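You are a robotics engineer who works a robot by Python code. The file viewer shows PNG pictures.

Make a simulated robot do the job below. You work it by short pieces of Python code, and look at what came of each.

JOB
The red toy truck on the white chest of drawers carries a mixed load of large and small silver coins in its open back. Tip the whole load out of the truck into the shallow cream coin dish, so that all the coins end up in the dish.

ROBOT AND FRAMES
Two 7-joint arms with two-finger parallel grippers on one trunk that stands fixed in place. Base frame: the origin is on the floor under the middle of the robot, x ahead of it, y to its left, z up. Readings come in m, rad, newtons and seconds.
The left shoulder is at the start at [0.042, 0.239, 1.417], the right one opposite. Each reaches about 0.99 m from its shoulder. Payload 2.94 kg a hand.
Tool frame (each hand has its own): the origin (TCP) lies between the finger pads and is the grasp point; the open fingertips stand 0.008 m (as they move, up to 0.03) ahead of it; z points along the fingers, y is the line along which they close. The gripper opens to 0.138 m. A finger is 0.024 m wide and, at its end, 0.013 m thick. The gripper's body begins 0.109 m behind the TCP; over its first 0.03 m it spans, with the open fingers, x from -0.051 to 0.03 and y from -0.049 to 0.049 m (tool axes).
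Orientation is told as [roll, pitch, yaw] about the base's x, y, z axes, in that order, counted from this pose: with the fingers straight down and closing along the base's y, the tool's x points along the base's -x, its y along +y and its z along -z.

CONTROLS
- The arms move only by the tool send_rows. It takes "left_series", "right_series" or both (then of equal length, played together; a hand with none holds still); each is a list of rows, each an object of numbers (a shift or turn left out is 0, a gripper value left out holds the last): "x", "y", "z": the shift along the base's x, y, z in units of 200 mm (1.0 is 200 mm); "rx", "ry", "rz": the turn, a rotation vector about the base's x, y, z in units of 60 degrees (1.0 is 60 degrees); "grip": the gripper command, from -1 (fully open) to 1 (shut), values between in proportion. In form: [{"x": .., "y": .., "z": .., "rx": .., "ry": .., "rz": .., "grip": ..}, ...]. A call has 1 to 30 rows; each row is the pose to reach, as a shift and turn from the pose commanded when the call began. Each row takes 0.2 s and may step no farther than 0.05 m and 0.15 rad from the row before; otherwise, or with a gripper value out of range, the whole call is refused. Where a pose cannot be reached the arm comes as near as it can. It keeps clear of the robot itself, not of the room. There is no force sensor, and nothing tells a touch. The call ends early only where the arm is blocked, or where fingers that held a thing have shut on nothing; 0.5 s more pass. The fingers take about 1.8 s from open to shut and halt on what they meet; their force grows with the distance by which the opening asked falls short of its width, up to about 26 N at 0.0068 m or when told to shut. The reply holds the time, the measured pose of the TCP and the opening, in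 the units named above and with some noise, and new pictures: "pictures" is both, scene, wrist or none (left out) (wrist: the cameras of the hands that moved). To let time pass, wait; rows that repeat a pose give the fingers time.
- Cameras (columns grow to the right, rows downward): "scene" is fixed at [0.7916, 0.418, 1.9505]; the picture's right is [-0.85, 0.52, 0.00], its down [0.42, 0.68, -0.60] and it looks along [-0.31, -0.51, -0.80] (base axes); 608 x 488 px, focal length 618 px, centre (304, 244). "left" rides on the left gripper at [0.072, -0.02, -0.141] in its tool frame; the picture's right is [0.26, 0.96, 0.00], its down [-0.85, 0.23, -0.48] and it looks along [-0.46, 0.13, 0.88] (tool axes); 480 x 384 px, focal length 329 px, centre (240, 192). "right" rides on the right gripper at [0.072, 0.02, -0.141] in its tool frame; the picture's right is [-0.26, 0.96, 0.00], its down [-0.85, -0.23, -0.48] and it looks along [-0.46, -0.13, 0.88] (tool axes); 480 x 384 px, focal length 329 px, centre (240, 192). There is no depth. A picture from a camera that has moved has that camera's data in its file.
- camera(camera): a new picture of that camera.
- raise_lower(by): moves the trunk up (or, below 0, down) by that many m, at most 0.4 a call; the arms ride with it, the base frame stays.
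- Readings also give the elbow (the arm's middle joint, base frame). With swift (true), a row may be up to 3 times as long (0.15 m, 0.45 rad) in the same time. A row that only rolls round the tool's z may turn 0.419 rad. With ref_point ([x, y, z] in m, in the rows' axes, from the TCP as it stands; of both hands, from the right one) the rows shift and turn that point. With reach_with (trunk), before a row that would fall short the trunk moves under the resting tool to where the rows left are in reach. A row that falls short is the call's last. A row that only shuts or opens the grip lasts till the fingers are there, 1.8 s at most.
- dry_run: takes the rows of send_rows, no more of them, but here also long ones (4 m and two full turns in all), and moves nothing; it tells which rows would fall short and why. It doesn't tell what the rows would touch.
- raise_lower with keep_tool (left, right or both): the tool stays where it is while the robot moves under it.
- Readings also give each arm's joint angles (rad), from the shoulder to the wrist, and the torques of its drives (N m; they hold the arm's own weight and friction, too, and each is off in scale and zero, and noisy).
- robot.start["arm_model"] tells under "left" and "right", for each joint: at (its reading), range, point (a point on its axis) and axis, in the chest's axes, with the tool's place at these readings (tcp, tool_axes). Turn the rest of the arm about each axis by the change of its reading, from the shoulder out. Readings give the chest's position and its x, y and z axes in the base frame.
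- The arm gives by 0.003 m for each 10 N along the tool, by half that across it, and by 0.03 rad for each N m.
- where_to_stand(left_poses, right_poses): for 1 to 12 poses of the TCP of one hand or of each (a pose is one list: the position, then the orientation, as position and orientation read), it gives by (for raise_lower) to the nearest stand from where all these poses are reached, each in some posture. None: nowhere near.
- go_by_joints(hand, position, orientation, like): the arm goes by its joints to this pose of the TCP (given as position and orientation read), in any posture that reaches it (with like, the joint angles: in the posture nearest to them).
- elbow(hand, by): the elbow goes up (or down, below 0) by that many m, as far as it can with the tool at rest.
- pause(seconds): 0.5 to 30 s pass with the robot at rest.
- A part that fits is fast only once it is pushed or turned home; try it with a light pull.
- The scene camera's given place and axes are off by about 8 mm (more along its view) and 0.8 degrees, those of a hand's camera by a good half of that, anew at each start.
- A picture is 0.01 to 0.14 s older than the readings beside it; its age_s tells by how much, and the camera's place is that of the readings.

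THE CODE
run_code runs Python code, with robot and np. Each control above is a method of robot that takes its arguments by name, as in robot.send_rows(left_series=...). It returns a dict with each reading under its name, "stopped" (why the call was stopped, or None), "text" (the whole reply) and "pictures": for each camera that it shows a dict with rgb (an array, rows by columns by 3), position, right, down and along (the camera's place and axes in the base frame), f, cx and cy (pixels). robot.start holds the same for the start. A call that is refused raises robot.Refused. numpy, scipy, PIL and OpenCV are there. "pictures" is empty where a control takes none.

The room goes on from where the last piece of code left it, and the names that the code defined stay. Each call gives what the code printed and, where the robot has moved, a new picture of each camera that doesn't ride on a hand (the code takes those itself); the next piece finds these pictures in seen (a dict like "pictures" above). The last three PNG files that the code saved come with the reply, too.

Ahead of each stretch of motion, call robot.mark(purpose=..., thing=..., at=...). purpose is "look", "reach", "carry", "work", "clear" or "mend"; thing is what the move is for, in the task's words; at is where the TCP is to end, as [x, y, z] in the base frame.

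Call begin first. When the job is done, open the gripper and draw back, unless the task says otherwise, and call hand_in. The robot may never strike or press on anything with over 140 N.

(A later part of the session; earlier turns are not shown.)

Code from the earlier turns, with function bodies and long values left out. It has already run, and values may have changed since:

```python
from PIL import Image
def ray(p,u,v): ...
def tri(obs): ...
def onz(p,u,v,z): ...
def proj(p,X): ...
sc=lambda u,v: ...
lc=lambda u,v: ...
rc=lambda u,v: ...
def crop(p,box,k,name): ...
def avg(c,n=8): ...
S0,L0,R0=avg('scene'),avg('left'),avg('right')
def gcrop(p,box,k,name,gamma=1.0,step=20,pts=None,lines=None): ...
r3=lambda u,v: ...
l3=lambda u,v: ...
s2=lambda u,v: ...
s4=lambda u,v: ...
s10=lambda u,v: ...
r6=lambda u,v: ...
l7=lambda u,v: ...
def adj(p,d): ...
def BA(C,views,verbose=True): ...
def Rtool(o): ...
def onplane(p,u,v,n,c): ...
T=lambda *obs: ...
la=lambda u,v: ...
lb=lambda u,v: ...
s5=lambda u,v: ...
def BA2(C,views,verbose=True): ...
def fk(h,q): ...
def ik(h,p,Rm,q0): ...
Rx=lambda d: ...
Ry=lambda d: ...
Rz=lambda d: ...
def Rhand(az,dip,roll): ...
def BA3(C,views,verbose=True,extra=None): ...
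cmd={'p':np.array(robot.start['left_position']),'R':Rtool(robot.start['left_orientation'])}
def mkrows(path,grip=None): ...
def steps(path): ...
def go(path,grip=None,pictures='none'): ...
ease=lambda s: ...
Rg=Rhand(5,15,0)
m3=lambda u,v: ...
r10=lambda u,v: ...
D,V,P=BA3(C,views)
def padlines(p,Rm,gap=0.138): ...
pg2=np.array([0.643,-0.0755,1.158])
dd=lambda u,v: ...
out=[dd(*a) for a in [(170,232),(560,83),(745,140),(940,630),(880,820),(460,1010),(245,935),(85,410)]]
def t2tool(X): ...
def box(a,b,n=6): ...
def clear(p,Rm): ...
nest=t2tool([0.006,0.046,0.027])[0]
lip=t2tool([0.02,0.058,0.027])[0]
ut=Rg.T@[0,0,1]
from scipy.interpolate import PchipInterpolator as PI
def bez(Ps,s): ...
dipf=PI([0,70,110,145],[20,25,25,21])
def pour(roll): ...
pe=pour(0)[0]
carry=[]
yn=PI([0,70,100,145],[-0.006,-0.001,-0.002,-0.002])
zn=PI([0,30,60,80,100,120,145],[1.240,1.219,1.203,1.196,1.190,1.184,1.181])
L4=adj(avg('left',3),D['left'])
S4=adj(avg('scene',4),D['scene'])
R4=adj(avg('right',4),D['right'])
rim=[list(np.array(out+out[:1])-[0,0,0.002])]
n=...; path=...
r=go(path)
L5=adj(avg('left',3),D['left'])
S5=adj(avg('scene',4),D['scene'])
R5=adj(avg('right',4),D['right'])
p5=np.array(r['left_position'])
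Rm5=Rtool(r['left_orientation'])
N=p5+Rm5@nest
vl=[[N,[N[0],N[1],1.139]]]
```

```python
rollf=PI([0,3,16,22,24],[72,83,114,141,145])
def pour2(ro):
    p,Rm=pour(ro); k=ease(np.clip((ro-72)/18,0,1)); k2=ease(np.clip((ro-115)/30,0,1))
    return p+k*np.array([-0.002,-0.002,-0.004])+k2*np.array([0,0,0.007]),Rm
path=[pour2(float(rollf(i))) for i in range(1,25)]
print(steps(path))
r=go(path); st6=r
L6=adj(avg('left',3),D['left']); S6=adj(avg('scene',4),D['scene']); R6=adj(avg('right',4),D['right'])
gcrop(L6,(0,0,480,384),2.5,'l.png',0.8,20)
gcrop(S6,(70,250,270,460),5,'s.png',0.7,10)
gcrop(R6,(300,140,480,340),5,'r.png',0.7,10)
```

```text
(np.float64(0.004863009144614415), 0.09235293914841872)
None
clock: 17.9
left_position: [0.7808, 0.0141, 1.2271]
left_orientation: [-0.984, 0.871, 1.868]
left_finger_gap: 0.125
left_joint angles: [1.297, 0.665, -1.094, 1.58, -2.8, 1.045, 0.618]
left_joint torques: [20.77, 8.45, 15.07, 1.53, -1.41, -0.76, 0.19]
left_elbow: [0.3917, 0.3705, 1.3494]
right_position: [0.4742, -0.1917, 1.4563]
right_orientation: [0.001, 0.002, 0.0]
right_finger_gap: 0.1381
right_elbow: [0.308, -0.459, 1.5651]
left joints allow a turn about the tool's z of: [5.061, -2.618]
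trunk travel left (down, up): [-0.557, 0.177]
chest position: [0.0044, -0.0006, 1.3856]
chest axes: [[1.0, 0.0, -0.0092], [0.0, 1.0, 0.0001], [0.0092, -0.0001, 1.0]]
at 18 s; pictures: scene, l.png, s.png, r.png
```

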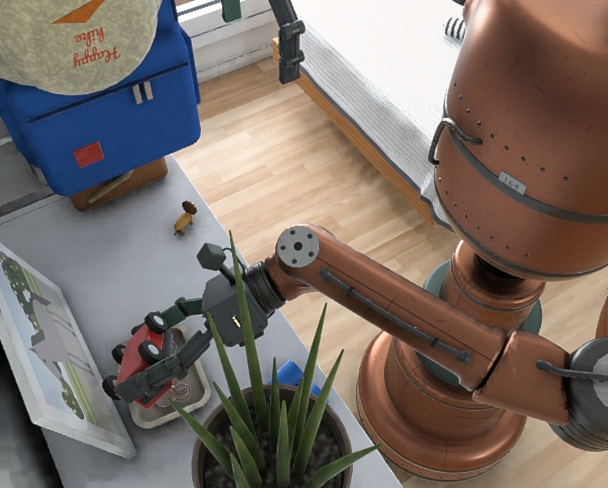

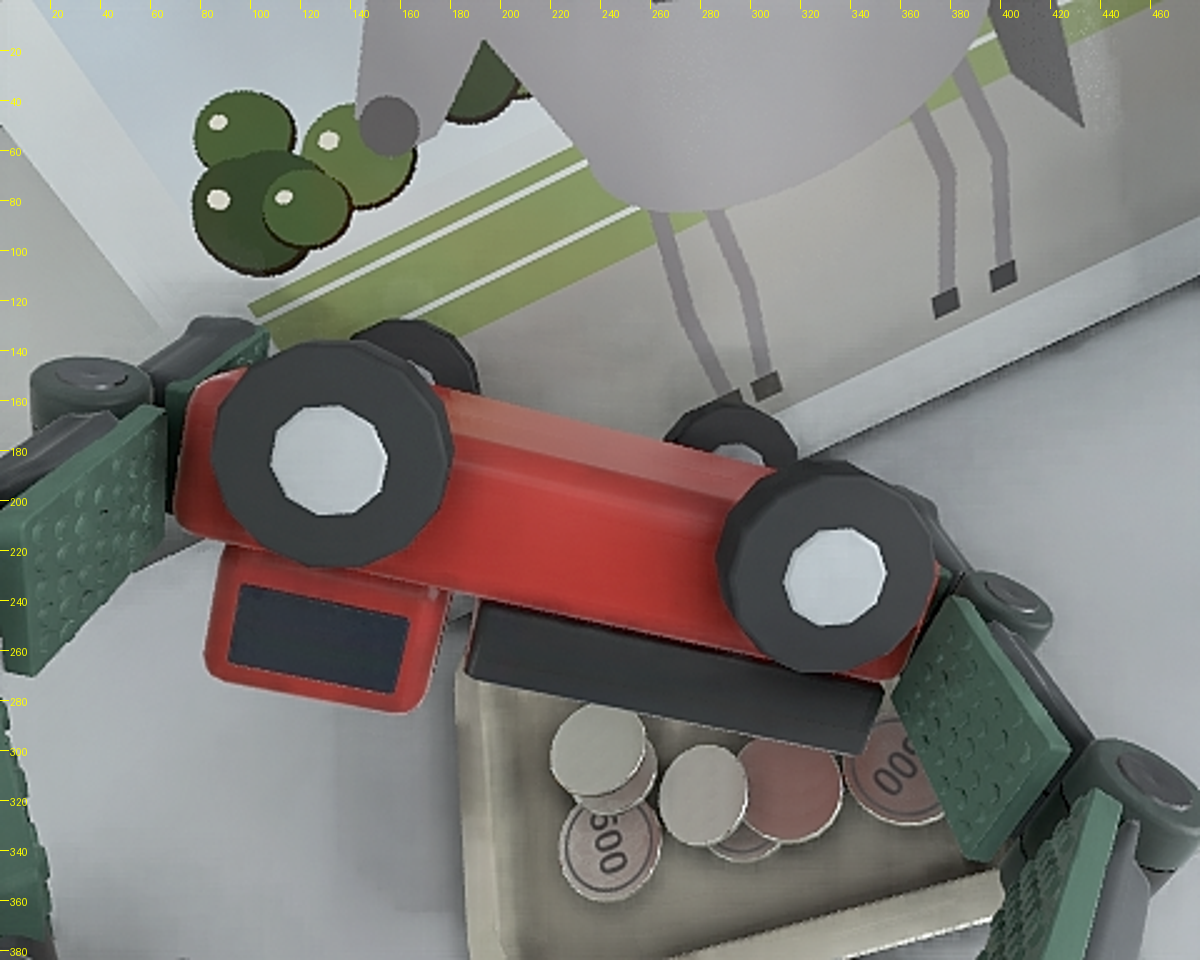

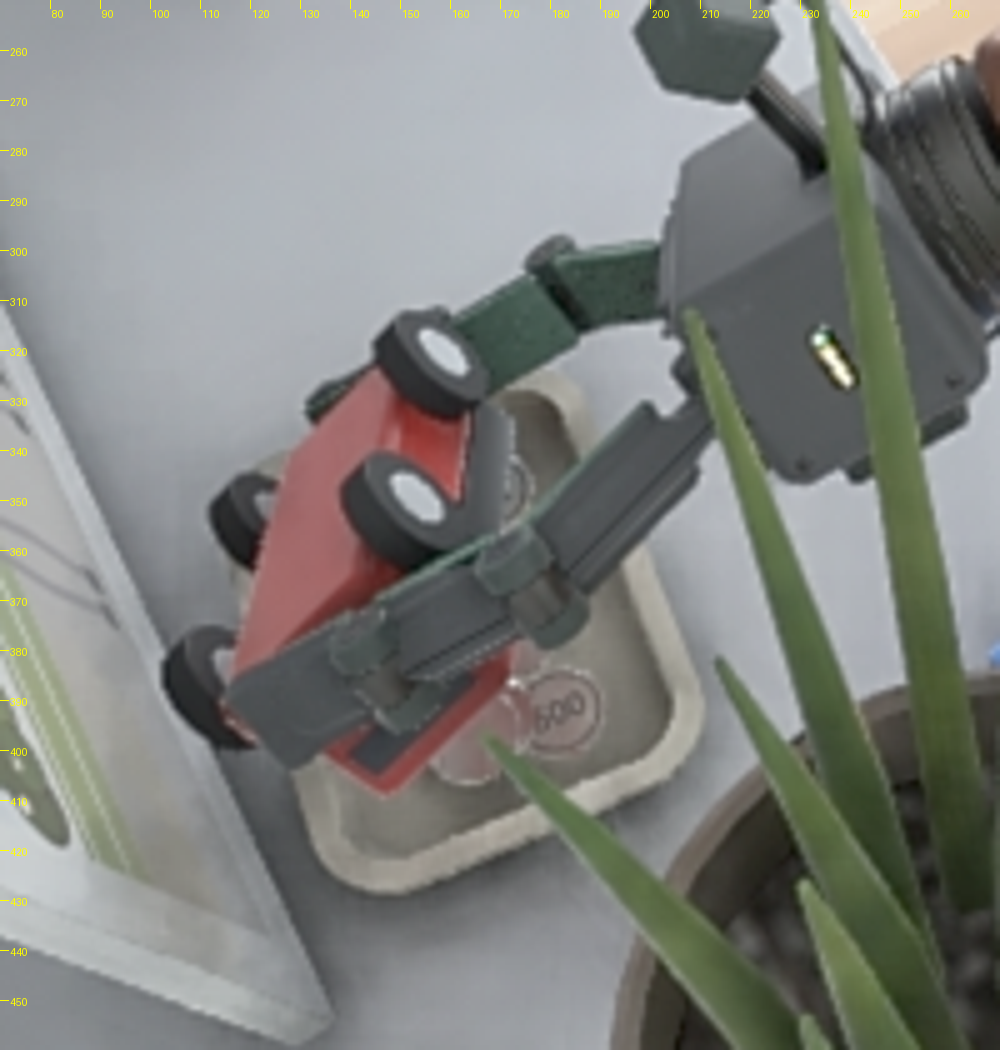

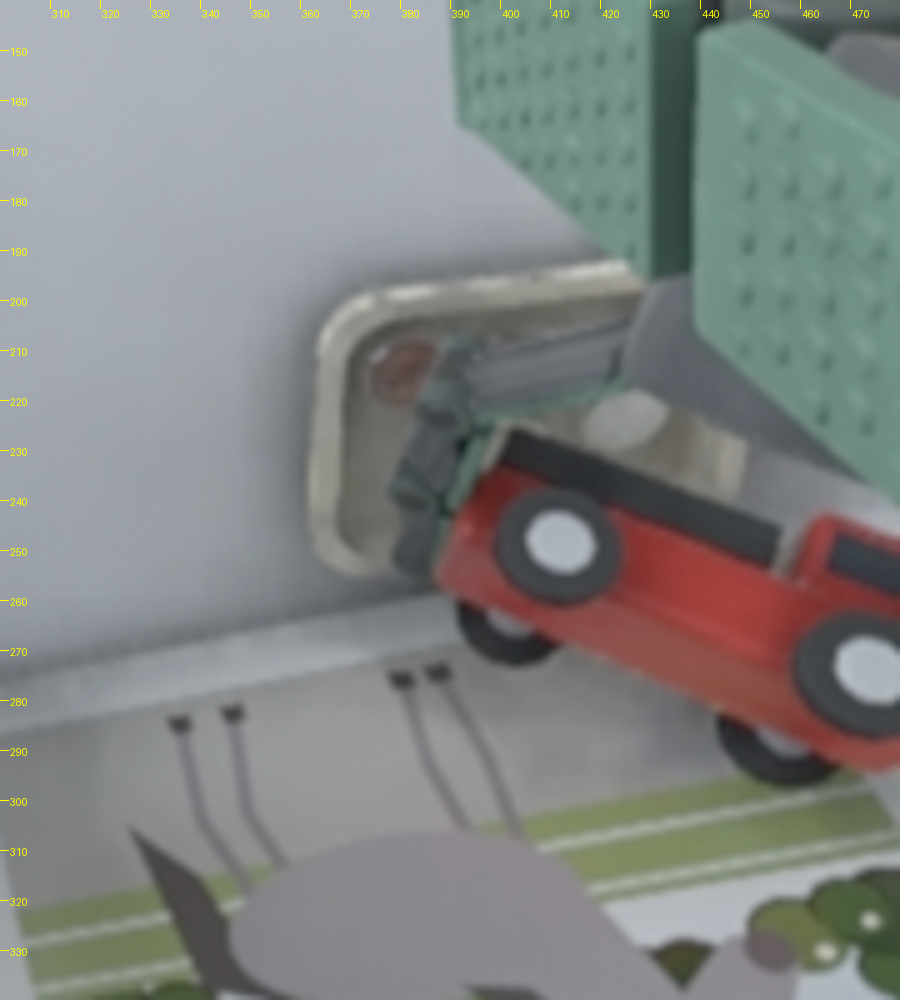

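```python
p0=cmd['p'].copy(); n=15; path=[]
for i in range(1,n+1):
    s=0.5*ease(i/n)+0.5*i/n
    path.append((bez([p0,[0.775,0.005,1.25],[0.765,-0.025,1.252],[0.75,-0.045,1.24]],s),Rhand(-10+3*s,21-2*s,145-100*s)))
print(steps(path),[min(clear(*x).values()) for x in path])
robot.mark(purpose='carry',thing='red toy truck',at=pg2.tolist())
r=go(path); st7=r
L7=adj(avg('left',3),D['left']); S7=adj(avg('scene',6),D['scene']); R7=adj(avg('right',4),D['right'])
gcrop(L7,(0,0,480,384),2.5,'l.png',0.8,20)
gcrop(S7,(70,250,270,460),5,'s.png',0.7,10)
```

```text
(np.float64(0.006264450844393805), 0.14391132638524187) [0.024, 0.025, 0.024, 0.023, 0.022, 0.022, 0.023, 0.024, 0.024, 0.023, 0.024, 0.025, 0.026, 0.028, 0.03]
None
clock: 21.6
left_position: [0.7505, -0.0445, 1.2401]
left_orientation: [-1.12, -0.729, 1.135]
left_finger_gap: 0.125
left_joint angles: [1.772, 0.541, -1.669, 1.567, -2.667, 1.103, -0.559]
left_joint torques: [20.96, 9.42, 12.24, -2.01, -2.03, 0.39, 0.19]
left_elbow: [0.4114, 0.2744, 1.4918]
right_position: [0.4742, -0.1917, 1.4564]
right_orientation: [0.001, 0.002, 0.0]
right_finger_gap: 0.1381
right_elbow: [0.308, -0.459, 1.5651]
left joints allow a turn about the tool's z of: [3.316, -4.014]
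trunk travel left (down, up): [-0.557, 0.177]
chest position: [0.0044, -0.0006, 1.3854]
chest axes: [[1.0, 0.0, -0.0092], [0.0, 1.0, 0.0], [0.0092, 0.0, 1.0]]
at 22 s; pictures: scene, l.png, s.png
```

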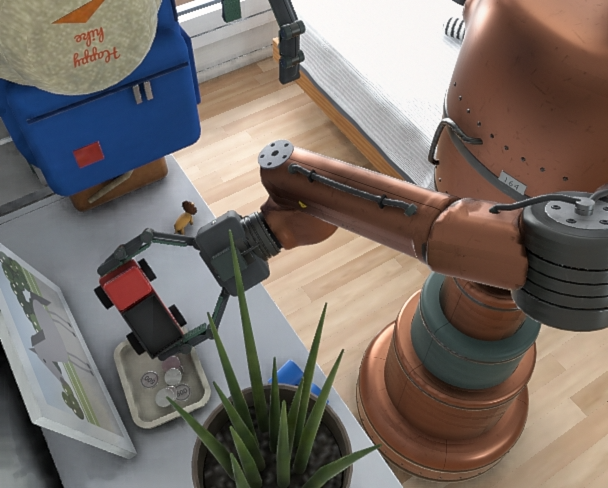

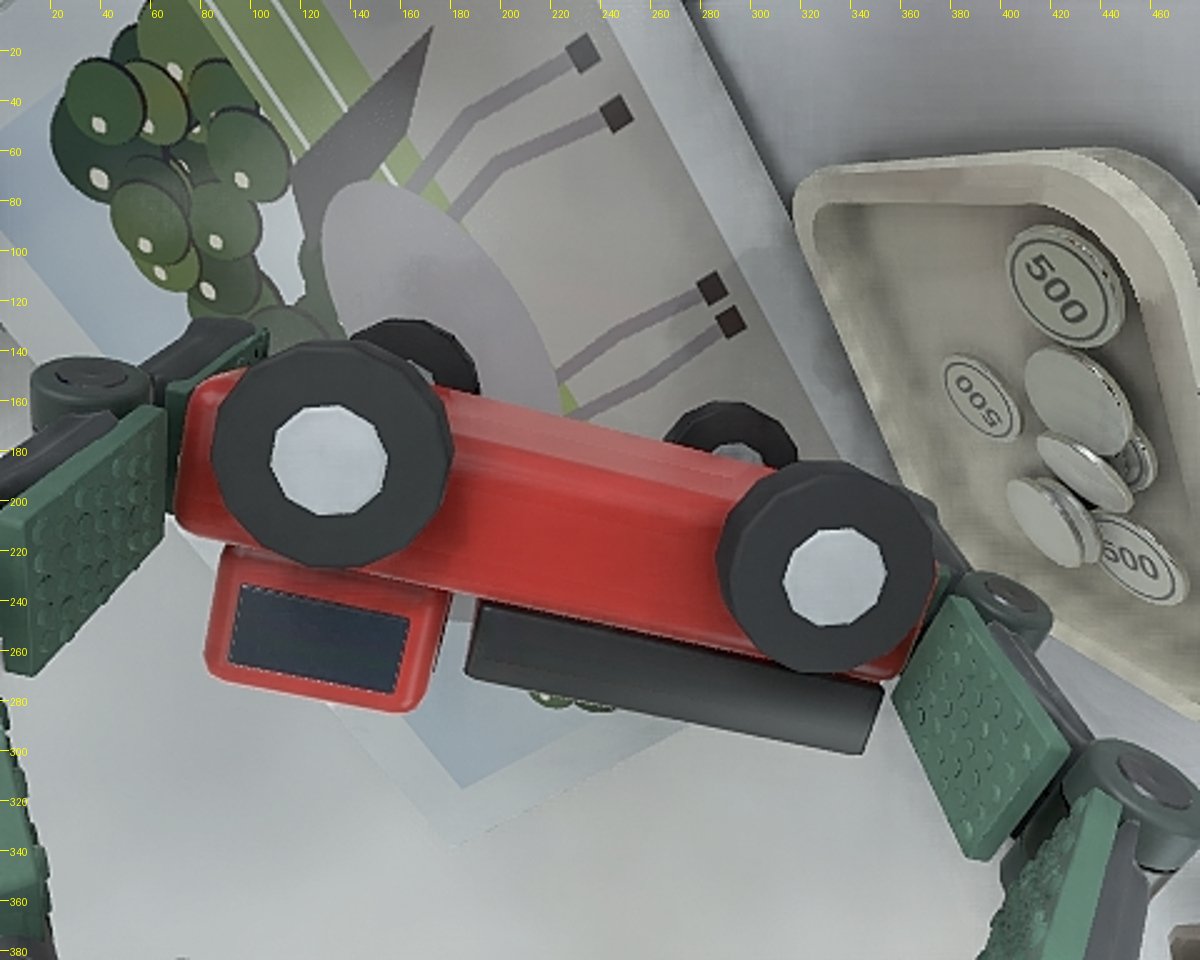

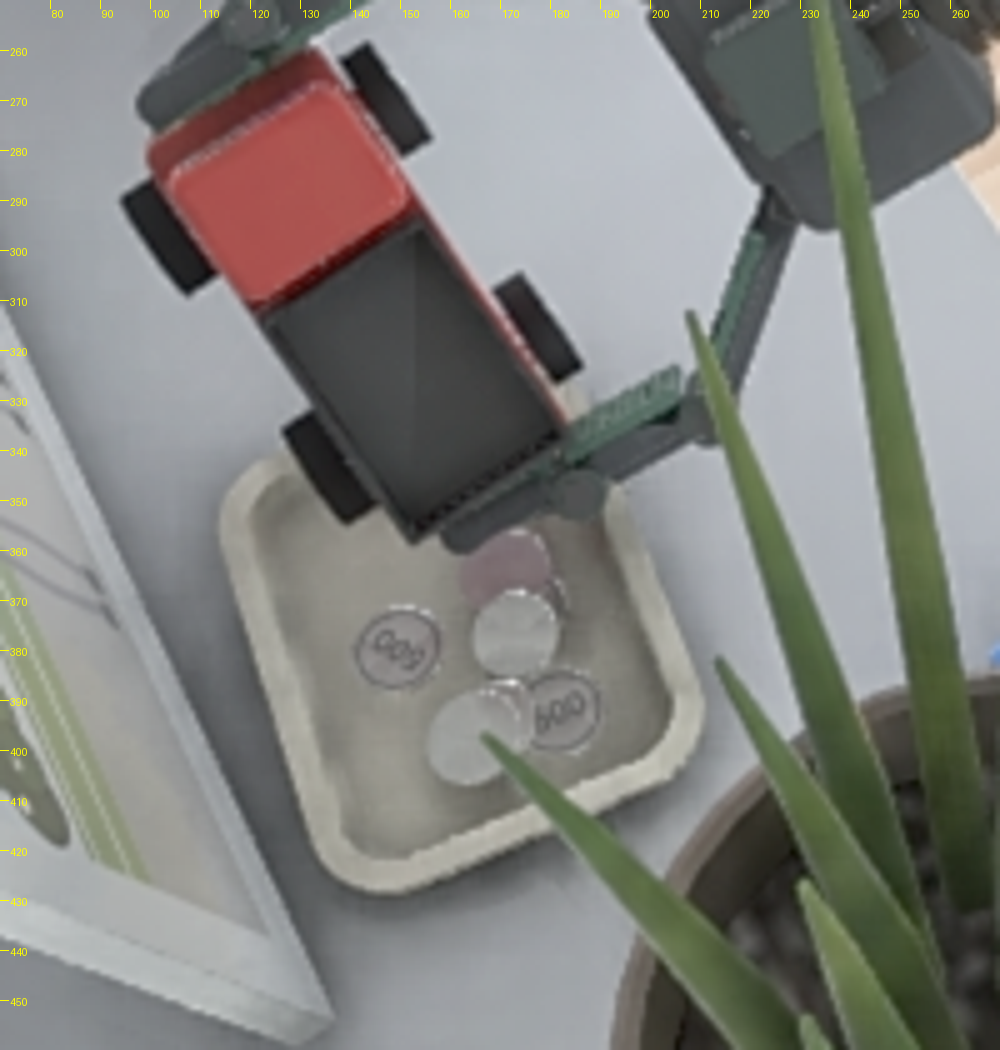

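```python
p0=cmd['p'].copy(); n=17; path=[]
pd=pg2+[0,0.001,-0.0003]
for i in range(1,n+1):
    s=ease(i/n); t=np.clip(i/10,0,1); k=0.6*ease(t)+0.4*t
    path.append((bez([p0,[0.67,-0.07,1.235],pd+[0,0,0.06],pd+[0,0,0.03],pd],s),Rhand(-7+12*k,19-4*k,45*(1-k))))
print(steps(path))
cl=[clear(*x) for x in path]
print([min(c.values()) for c in cl])
assert min(c['cam'] for c in cl)>0.02 and min(c['truck'] for c in cl[:13])>0.008
r=go(path); st8=r
L8=adj(avg('left',3),D['left']); S8=adj(avg('scene',6),D['scene'])
gcrop(L7,(365,80,480,250),7,'c.png',1.0,20)
gcrop(L8,(0,0,480,384),2.5,'l.png',0.8,20)
gcrop(S8,(70,190,330,470),4,'s.png',0.7,10)
```

```text
(np.float64(0.015920590693159525), 0.09730829343439858)
[0.031, 0.032, 0.035, 0.033, 0.04, 0.04, 0.038, 0.049, 0.038, 0.029, 0.023, 0.019, 0.016, 0.009, 0.004, 0.001, -0.001]
None
clock: 25.5
left_position: [0.6435, -0.0746, 1.1582]
left_orientation: [-0.005, -1.31, 0.087]
left_finger_gap: 0.125
left_joint angles: [1.876, 0.182, -1.92, 1.614, -2.567, 1.52, -0.876]
left_joint torques: [17.42, 10.92, 8.37, -1.77, -1.69, 1.19, 0.25]
left_elbow: [0.4004, 0.1409, 1.4836]
right_position: [0.4742, -0.1921, 1.4563]
right_orientation: [0.001, 0.002, 0.0]
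right_finger_gap: 0.1381
right_elbow: [0.308, -0.459, 1.5651]
left joints allow a turn about the tool's z of: [2.618, -4.189]
trunk travel left (down, up): [-0.557, 0.177]
chest position: [0.0044, -0.0009, 1.3855]
chest axes: [[1.0, 0.0, -0.0092], [0.0, 1.0, 0.0003], [0.0092, -0.0003, 1.0]]
at 25 s; pictures: scene, c.png, l.png, s.png
```

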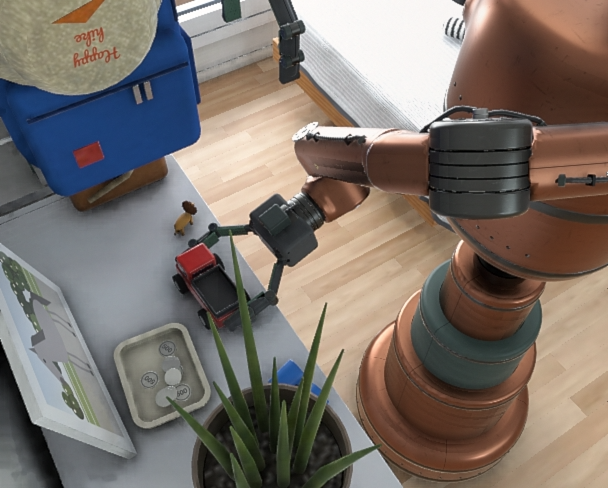

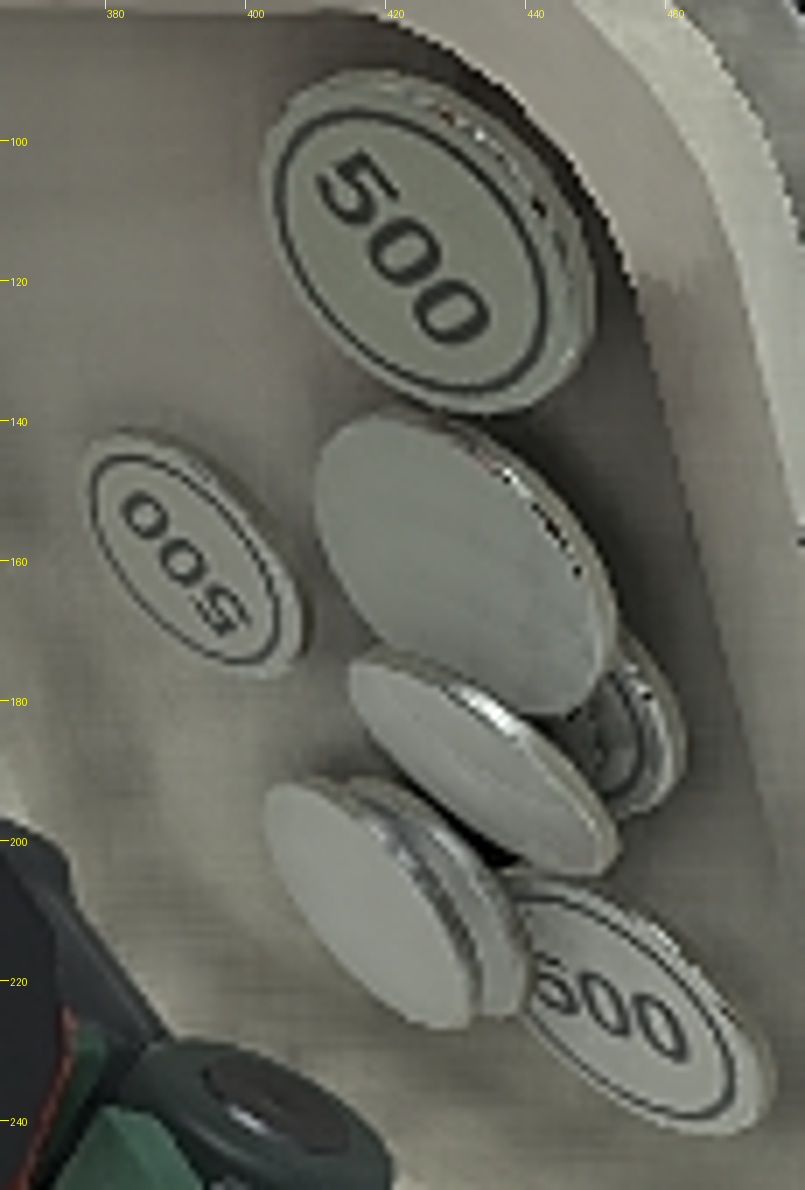

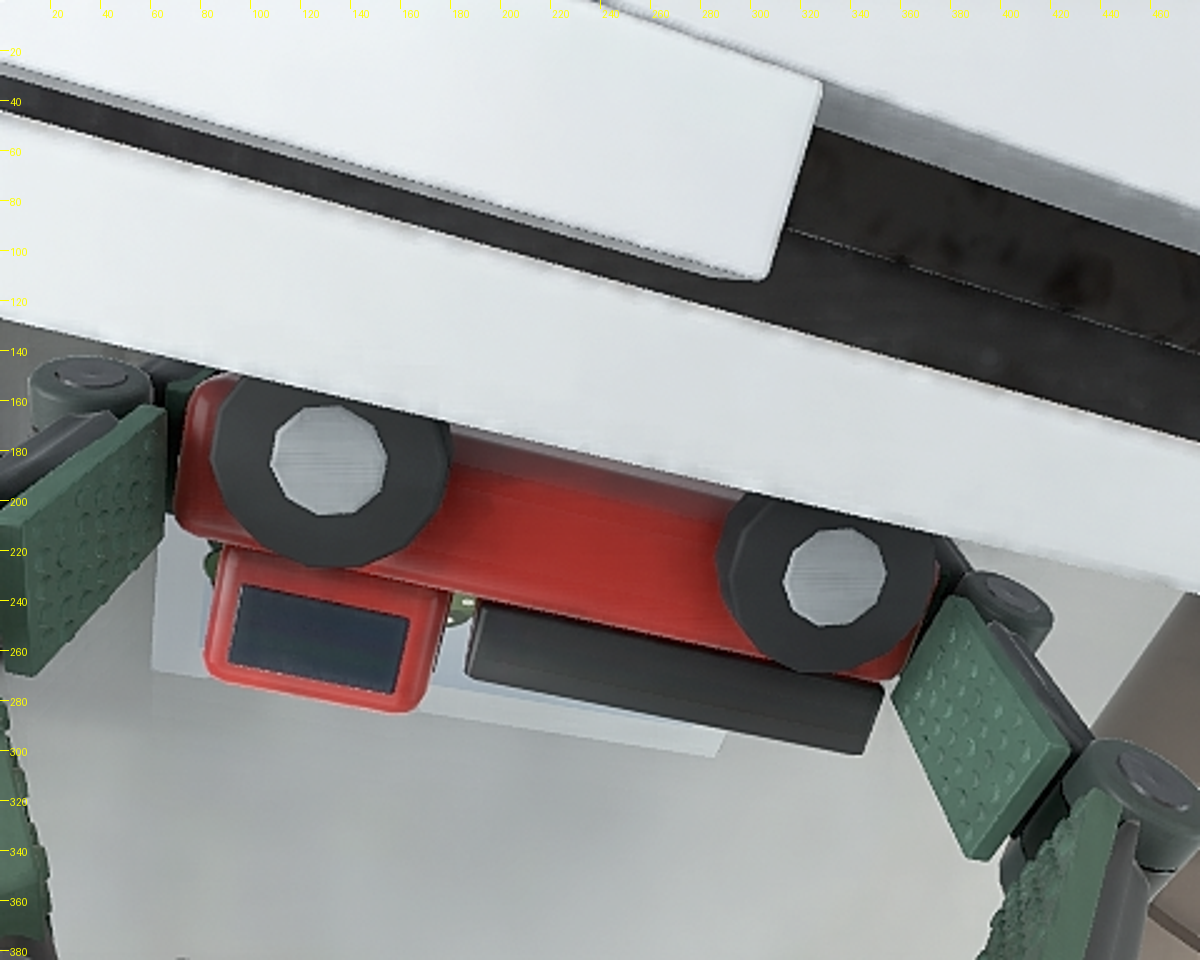

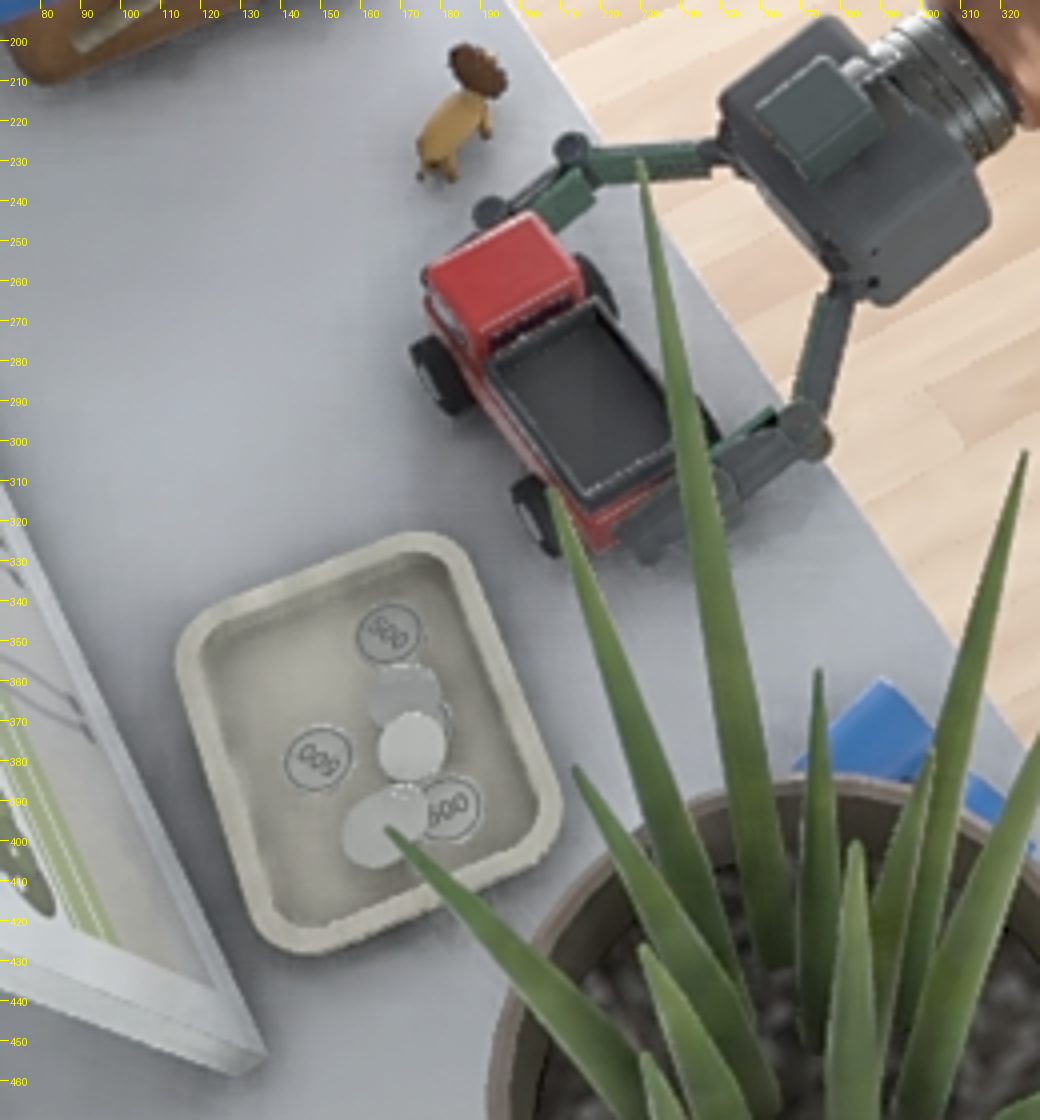

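```python
p0=cmd['p'].copy(); pend=np.array([0.49,-0.02,1.30])
robot.mark(purpose='clear',thing='red toy truck',at=pend.tolist())
r=go([(p0,cmd['R'])],grip=[-1])
assert r['left_finger_gap']>0.136
pa=p0-0.075*Rg[:,2]
path=[(p0+(pa-p0)*f,Rg) for f in (0.08,0.3,0.62,1.0)]
n=8
for i in range(1,n+1):
    s=np.sin(np.pi/2*i/n); k=ease(i/n)
    path.append((bez([pa,pa-0.07*Rg[:,2],pend],s),Rhand(5,15+25*k,0)))
print(steps(path))
r=go(path)
L9=adj(avg('left',6),D['left']); S9=adj(avg('scene',8),D['scene']); R9=adj(avg('right',6),D['right'])
gcrop(L9,(0,0,480,384),3,'l.png',0.8,20)
gcrop(R9,(200,60,480,340),4,'r.png',0.8,20)
A=Image.new('RGB',(1400,700))
for j,(p_,b) in enumerate([(S5,(120,320,170,370)),(S4,(125,297,175,347))]):
    A.paste(Image.fromarray(p_['rgb']).crop(b).resize((700,700),Image.LANCZOS),(700*j,0))
A.save('c.png')
```

```text
None
clock: 26.0
left_position: [0.6429, -0.0732, 1.1589]
left_orientation: [-0.003, -1.31, 0.085]
left_finger_gap: 0.1379
left_joint angles: [1.878, 0.182, -1.918, 1.616, -2.566, 1.52, -0.878]
left_joint torques: [17.07, 10.91, 8.13, -1.42, -1.1, 0.79, 0.17]
left_elbow: [0.4004, 0.1409, 1.4836]
right_position: [0.4739, -0.192, 1.4564]
right_orientation: [0.001, 0.0, 0.0]
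right_finger_gap: 0.1381
right_elbow: [0.308, -0.459, 1.5651]
left joints allow a turn about the tool's z of: [2.618, -4.189]
trunk travel left (down, up): [-0.557, 0.177]
chest position: [0.0041, -0.0009, 1.3855]
chest axes: [[1.0, 0.0, -0.009], [0.0, 1.0, 0.0003], [0.009, -0.0003, 1.0]]
(np.float64(0.028500000000000015), 0.0801078855895835)
None
clock: 29.0
left_position: [0.4894, -0.0217, 1.2999]
left_orientation: [-0.007, -0.878, 0.095]
left_finger_gap: 0.1379
left_joint angles: [2.143, 0.618, -1.583, 2.047, -1.909, 1.485, -1.122]
left_joint torques: [13.87, 8.77, 9.21, -3.13, -0.43, 0.47, 0.23]
left_elbow: [0.3503, 0.2623, 1.6313]
right_position: [0.474, -0.192, 1.4564]
right_orientation: [0.001, 0.002, 0.0]
right_finger_gap: 0.1381
right_elbow: [0.308, -0.459, 1.5651]
left joints allow a turn about the tool's z of: [1.92, -4.363]
trunk travel left (down, up): [-0.557, 0.177]
chest position: [0.0038, -0.0007, 1.3855]
chest axes: [[1.0, 0.0, -0.0092], [0.0, 1.0, 0.0002], [0.0092, -0.0002, 1.0]]
at 29 s; pictures: scene, l.png, r.png, c.png
```

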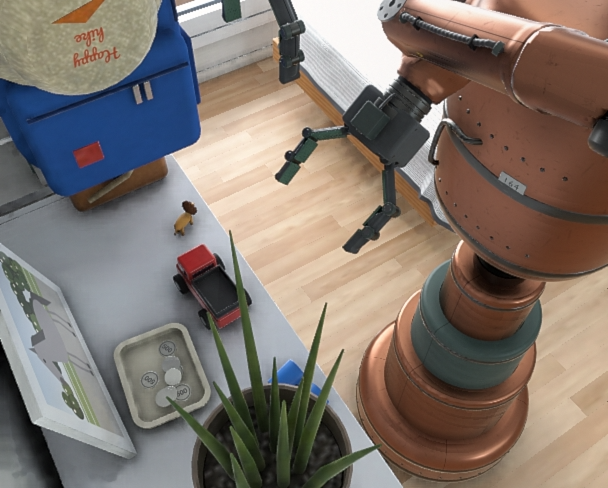

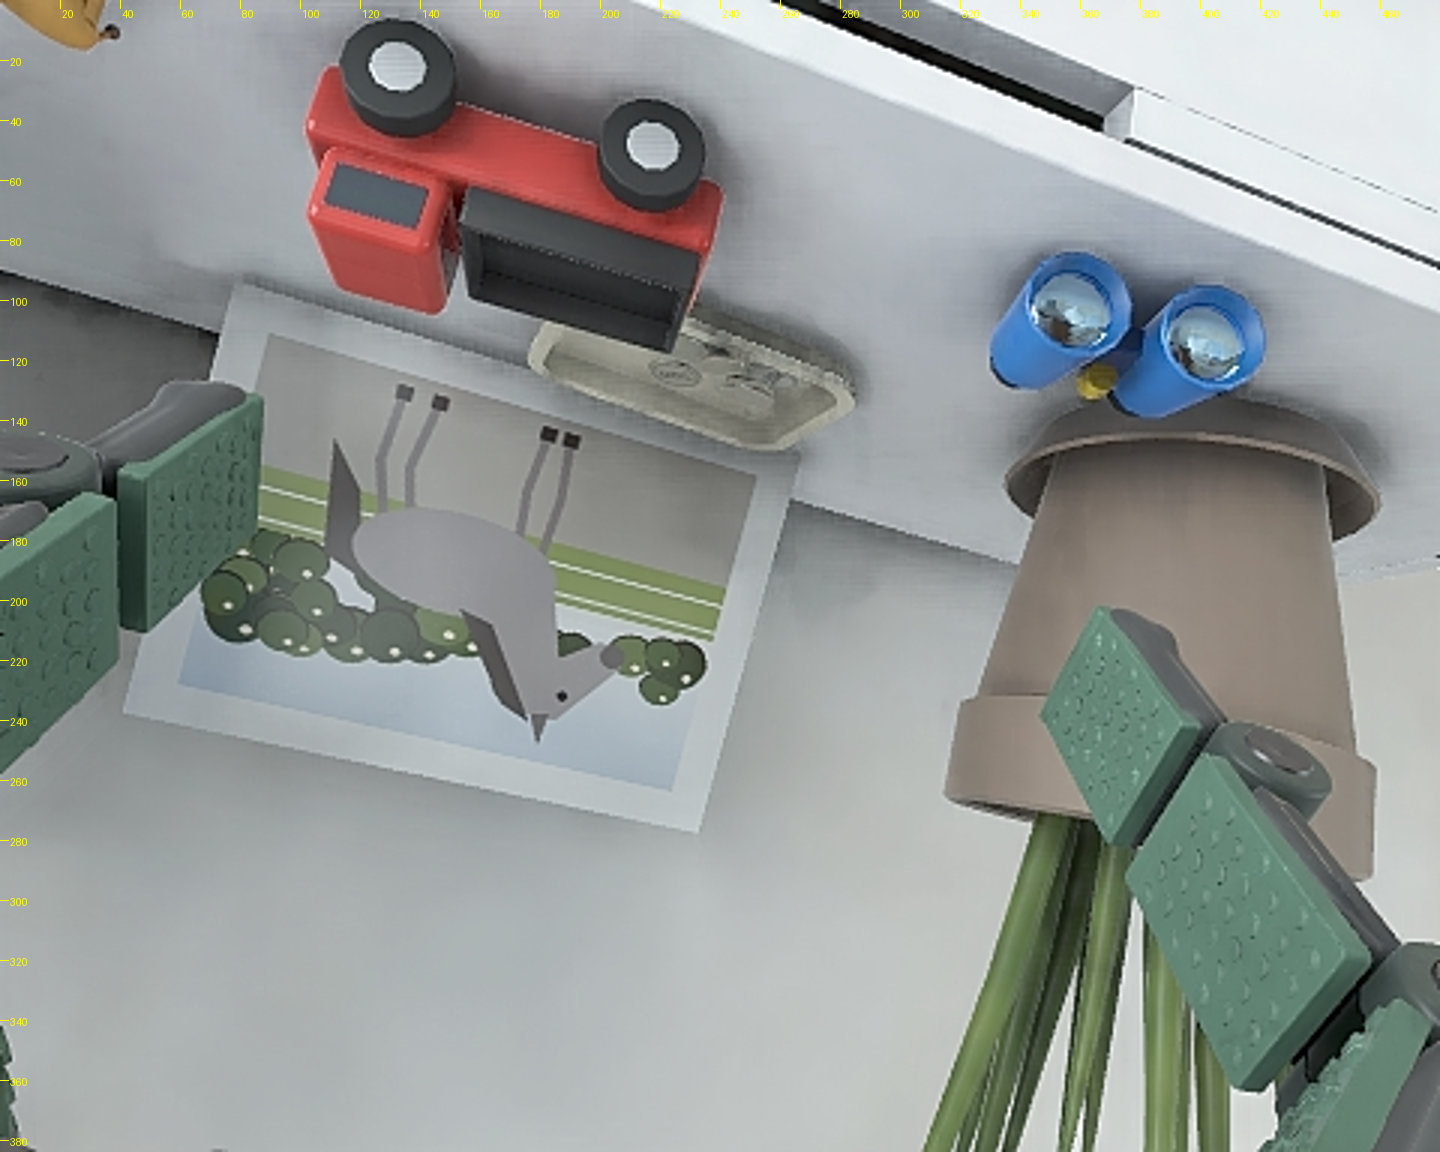

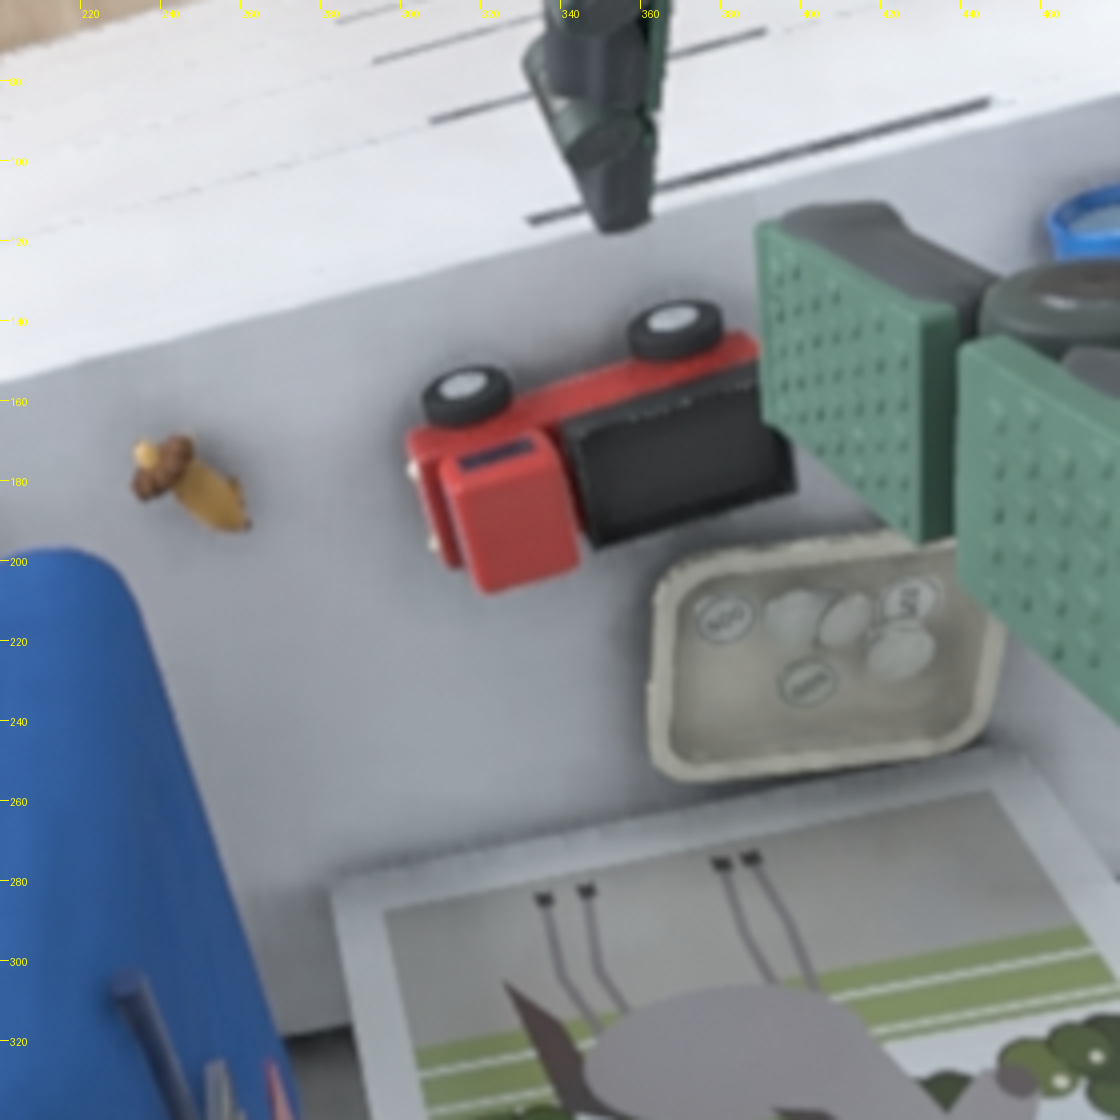

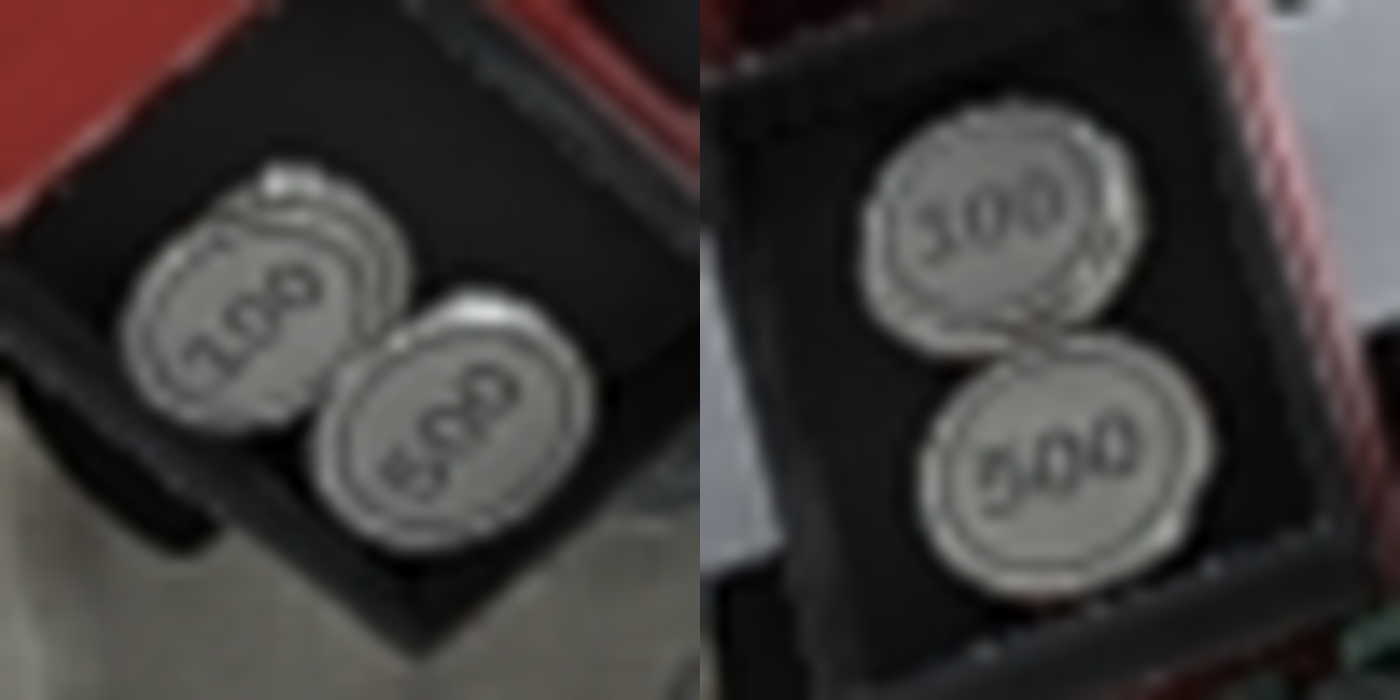

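```python
a=S0['rgb'].astype(float); b=S9['rgb'].astype(float)
g=np.median(a[250:480,20:110]/np.maximum(b[250:480,20:110],1))
d=np.clip(np.abs(a-b*g).max(2)*6,0,255).astype(np.uint8)
Image.fromarray(d).resize((1216,976),Image.BICUBIC).save('d.png')
```

```text
at 29 s; pictures: d.png
```

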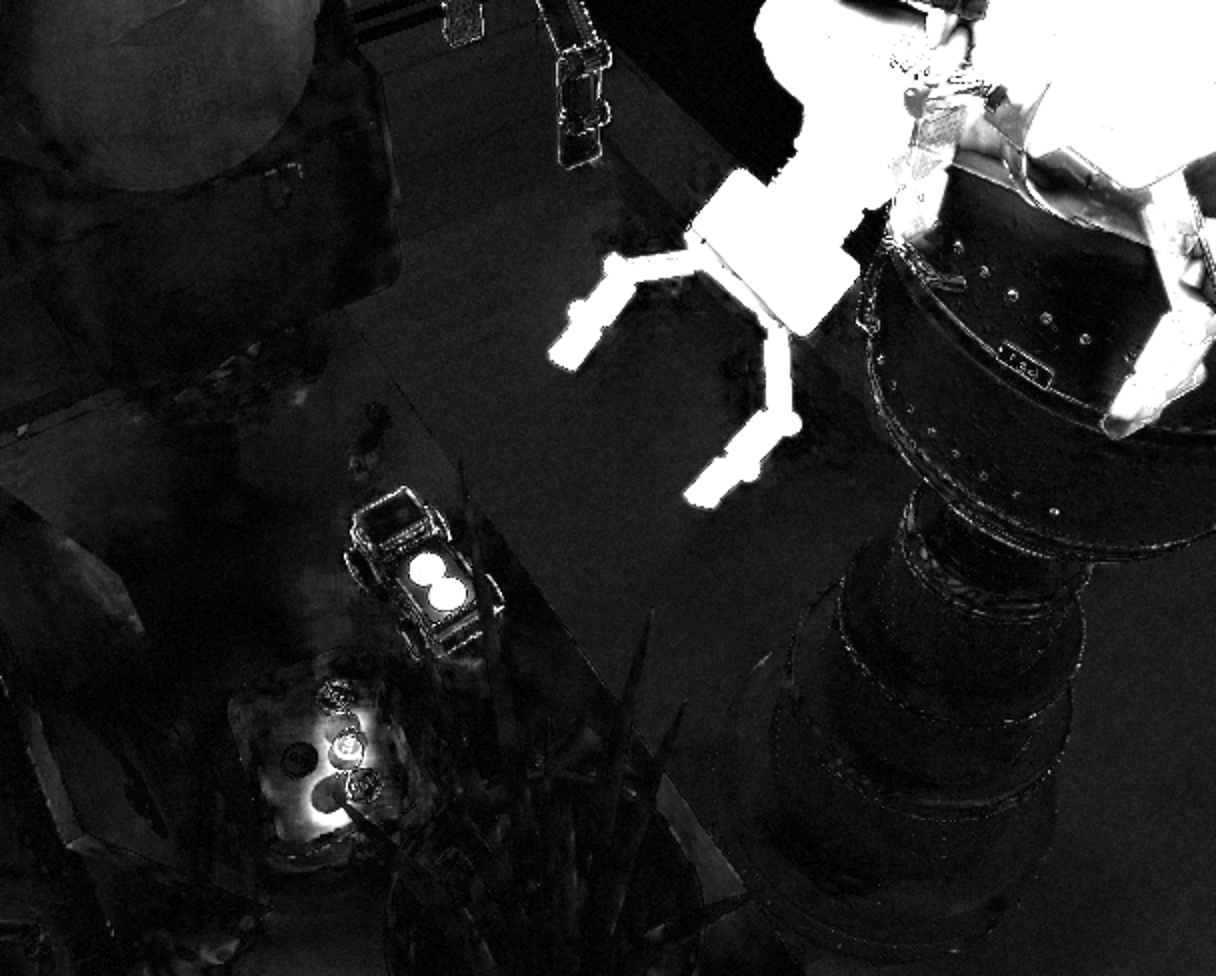

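Request:
hand_in()

```text
Handed in.
```

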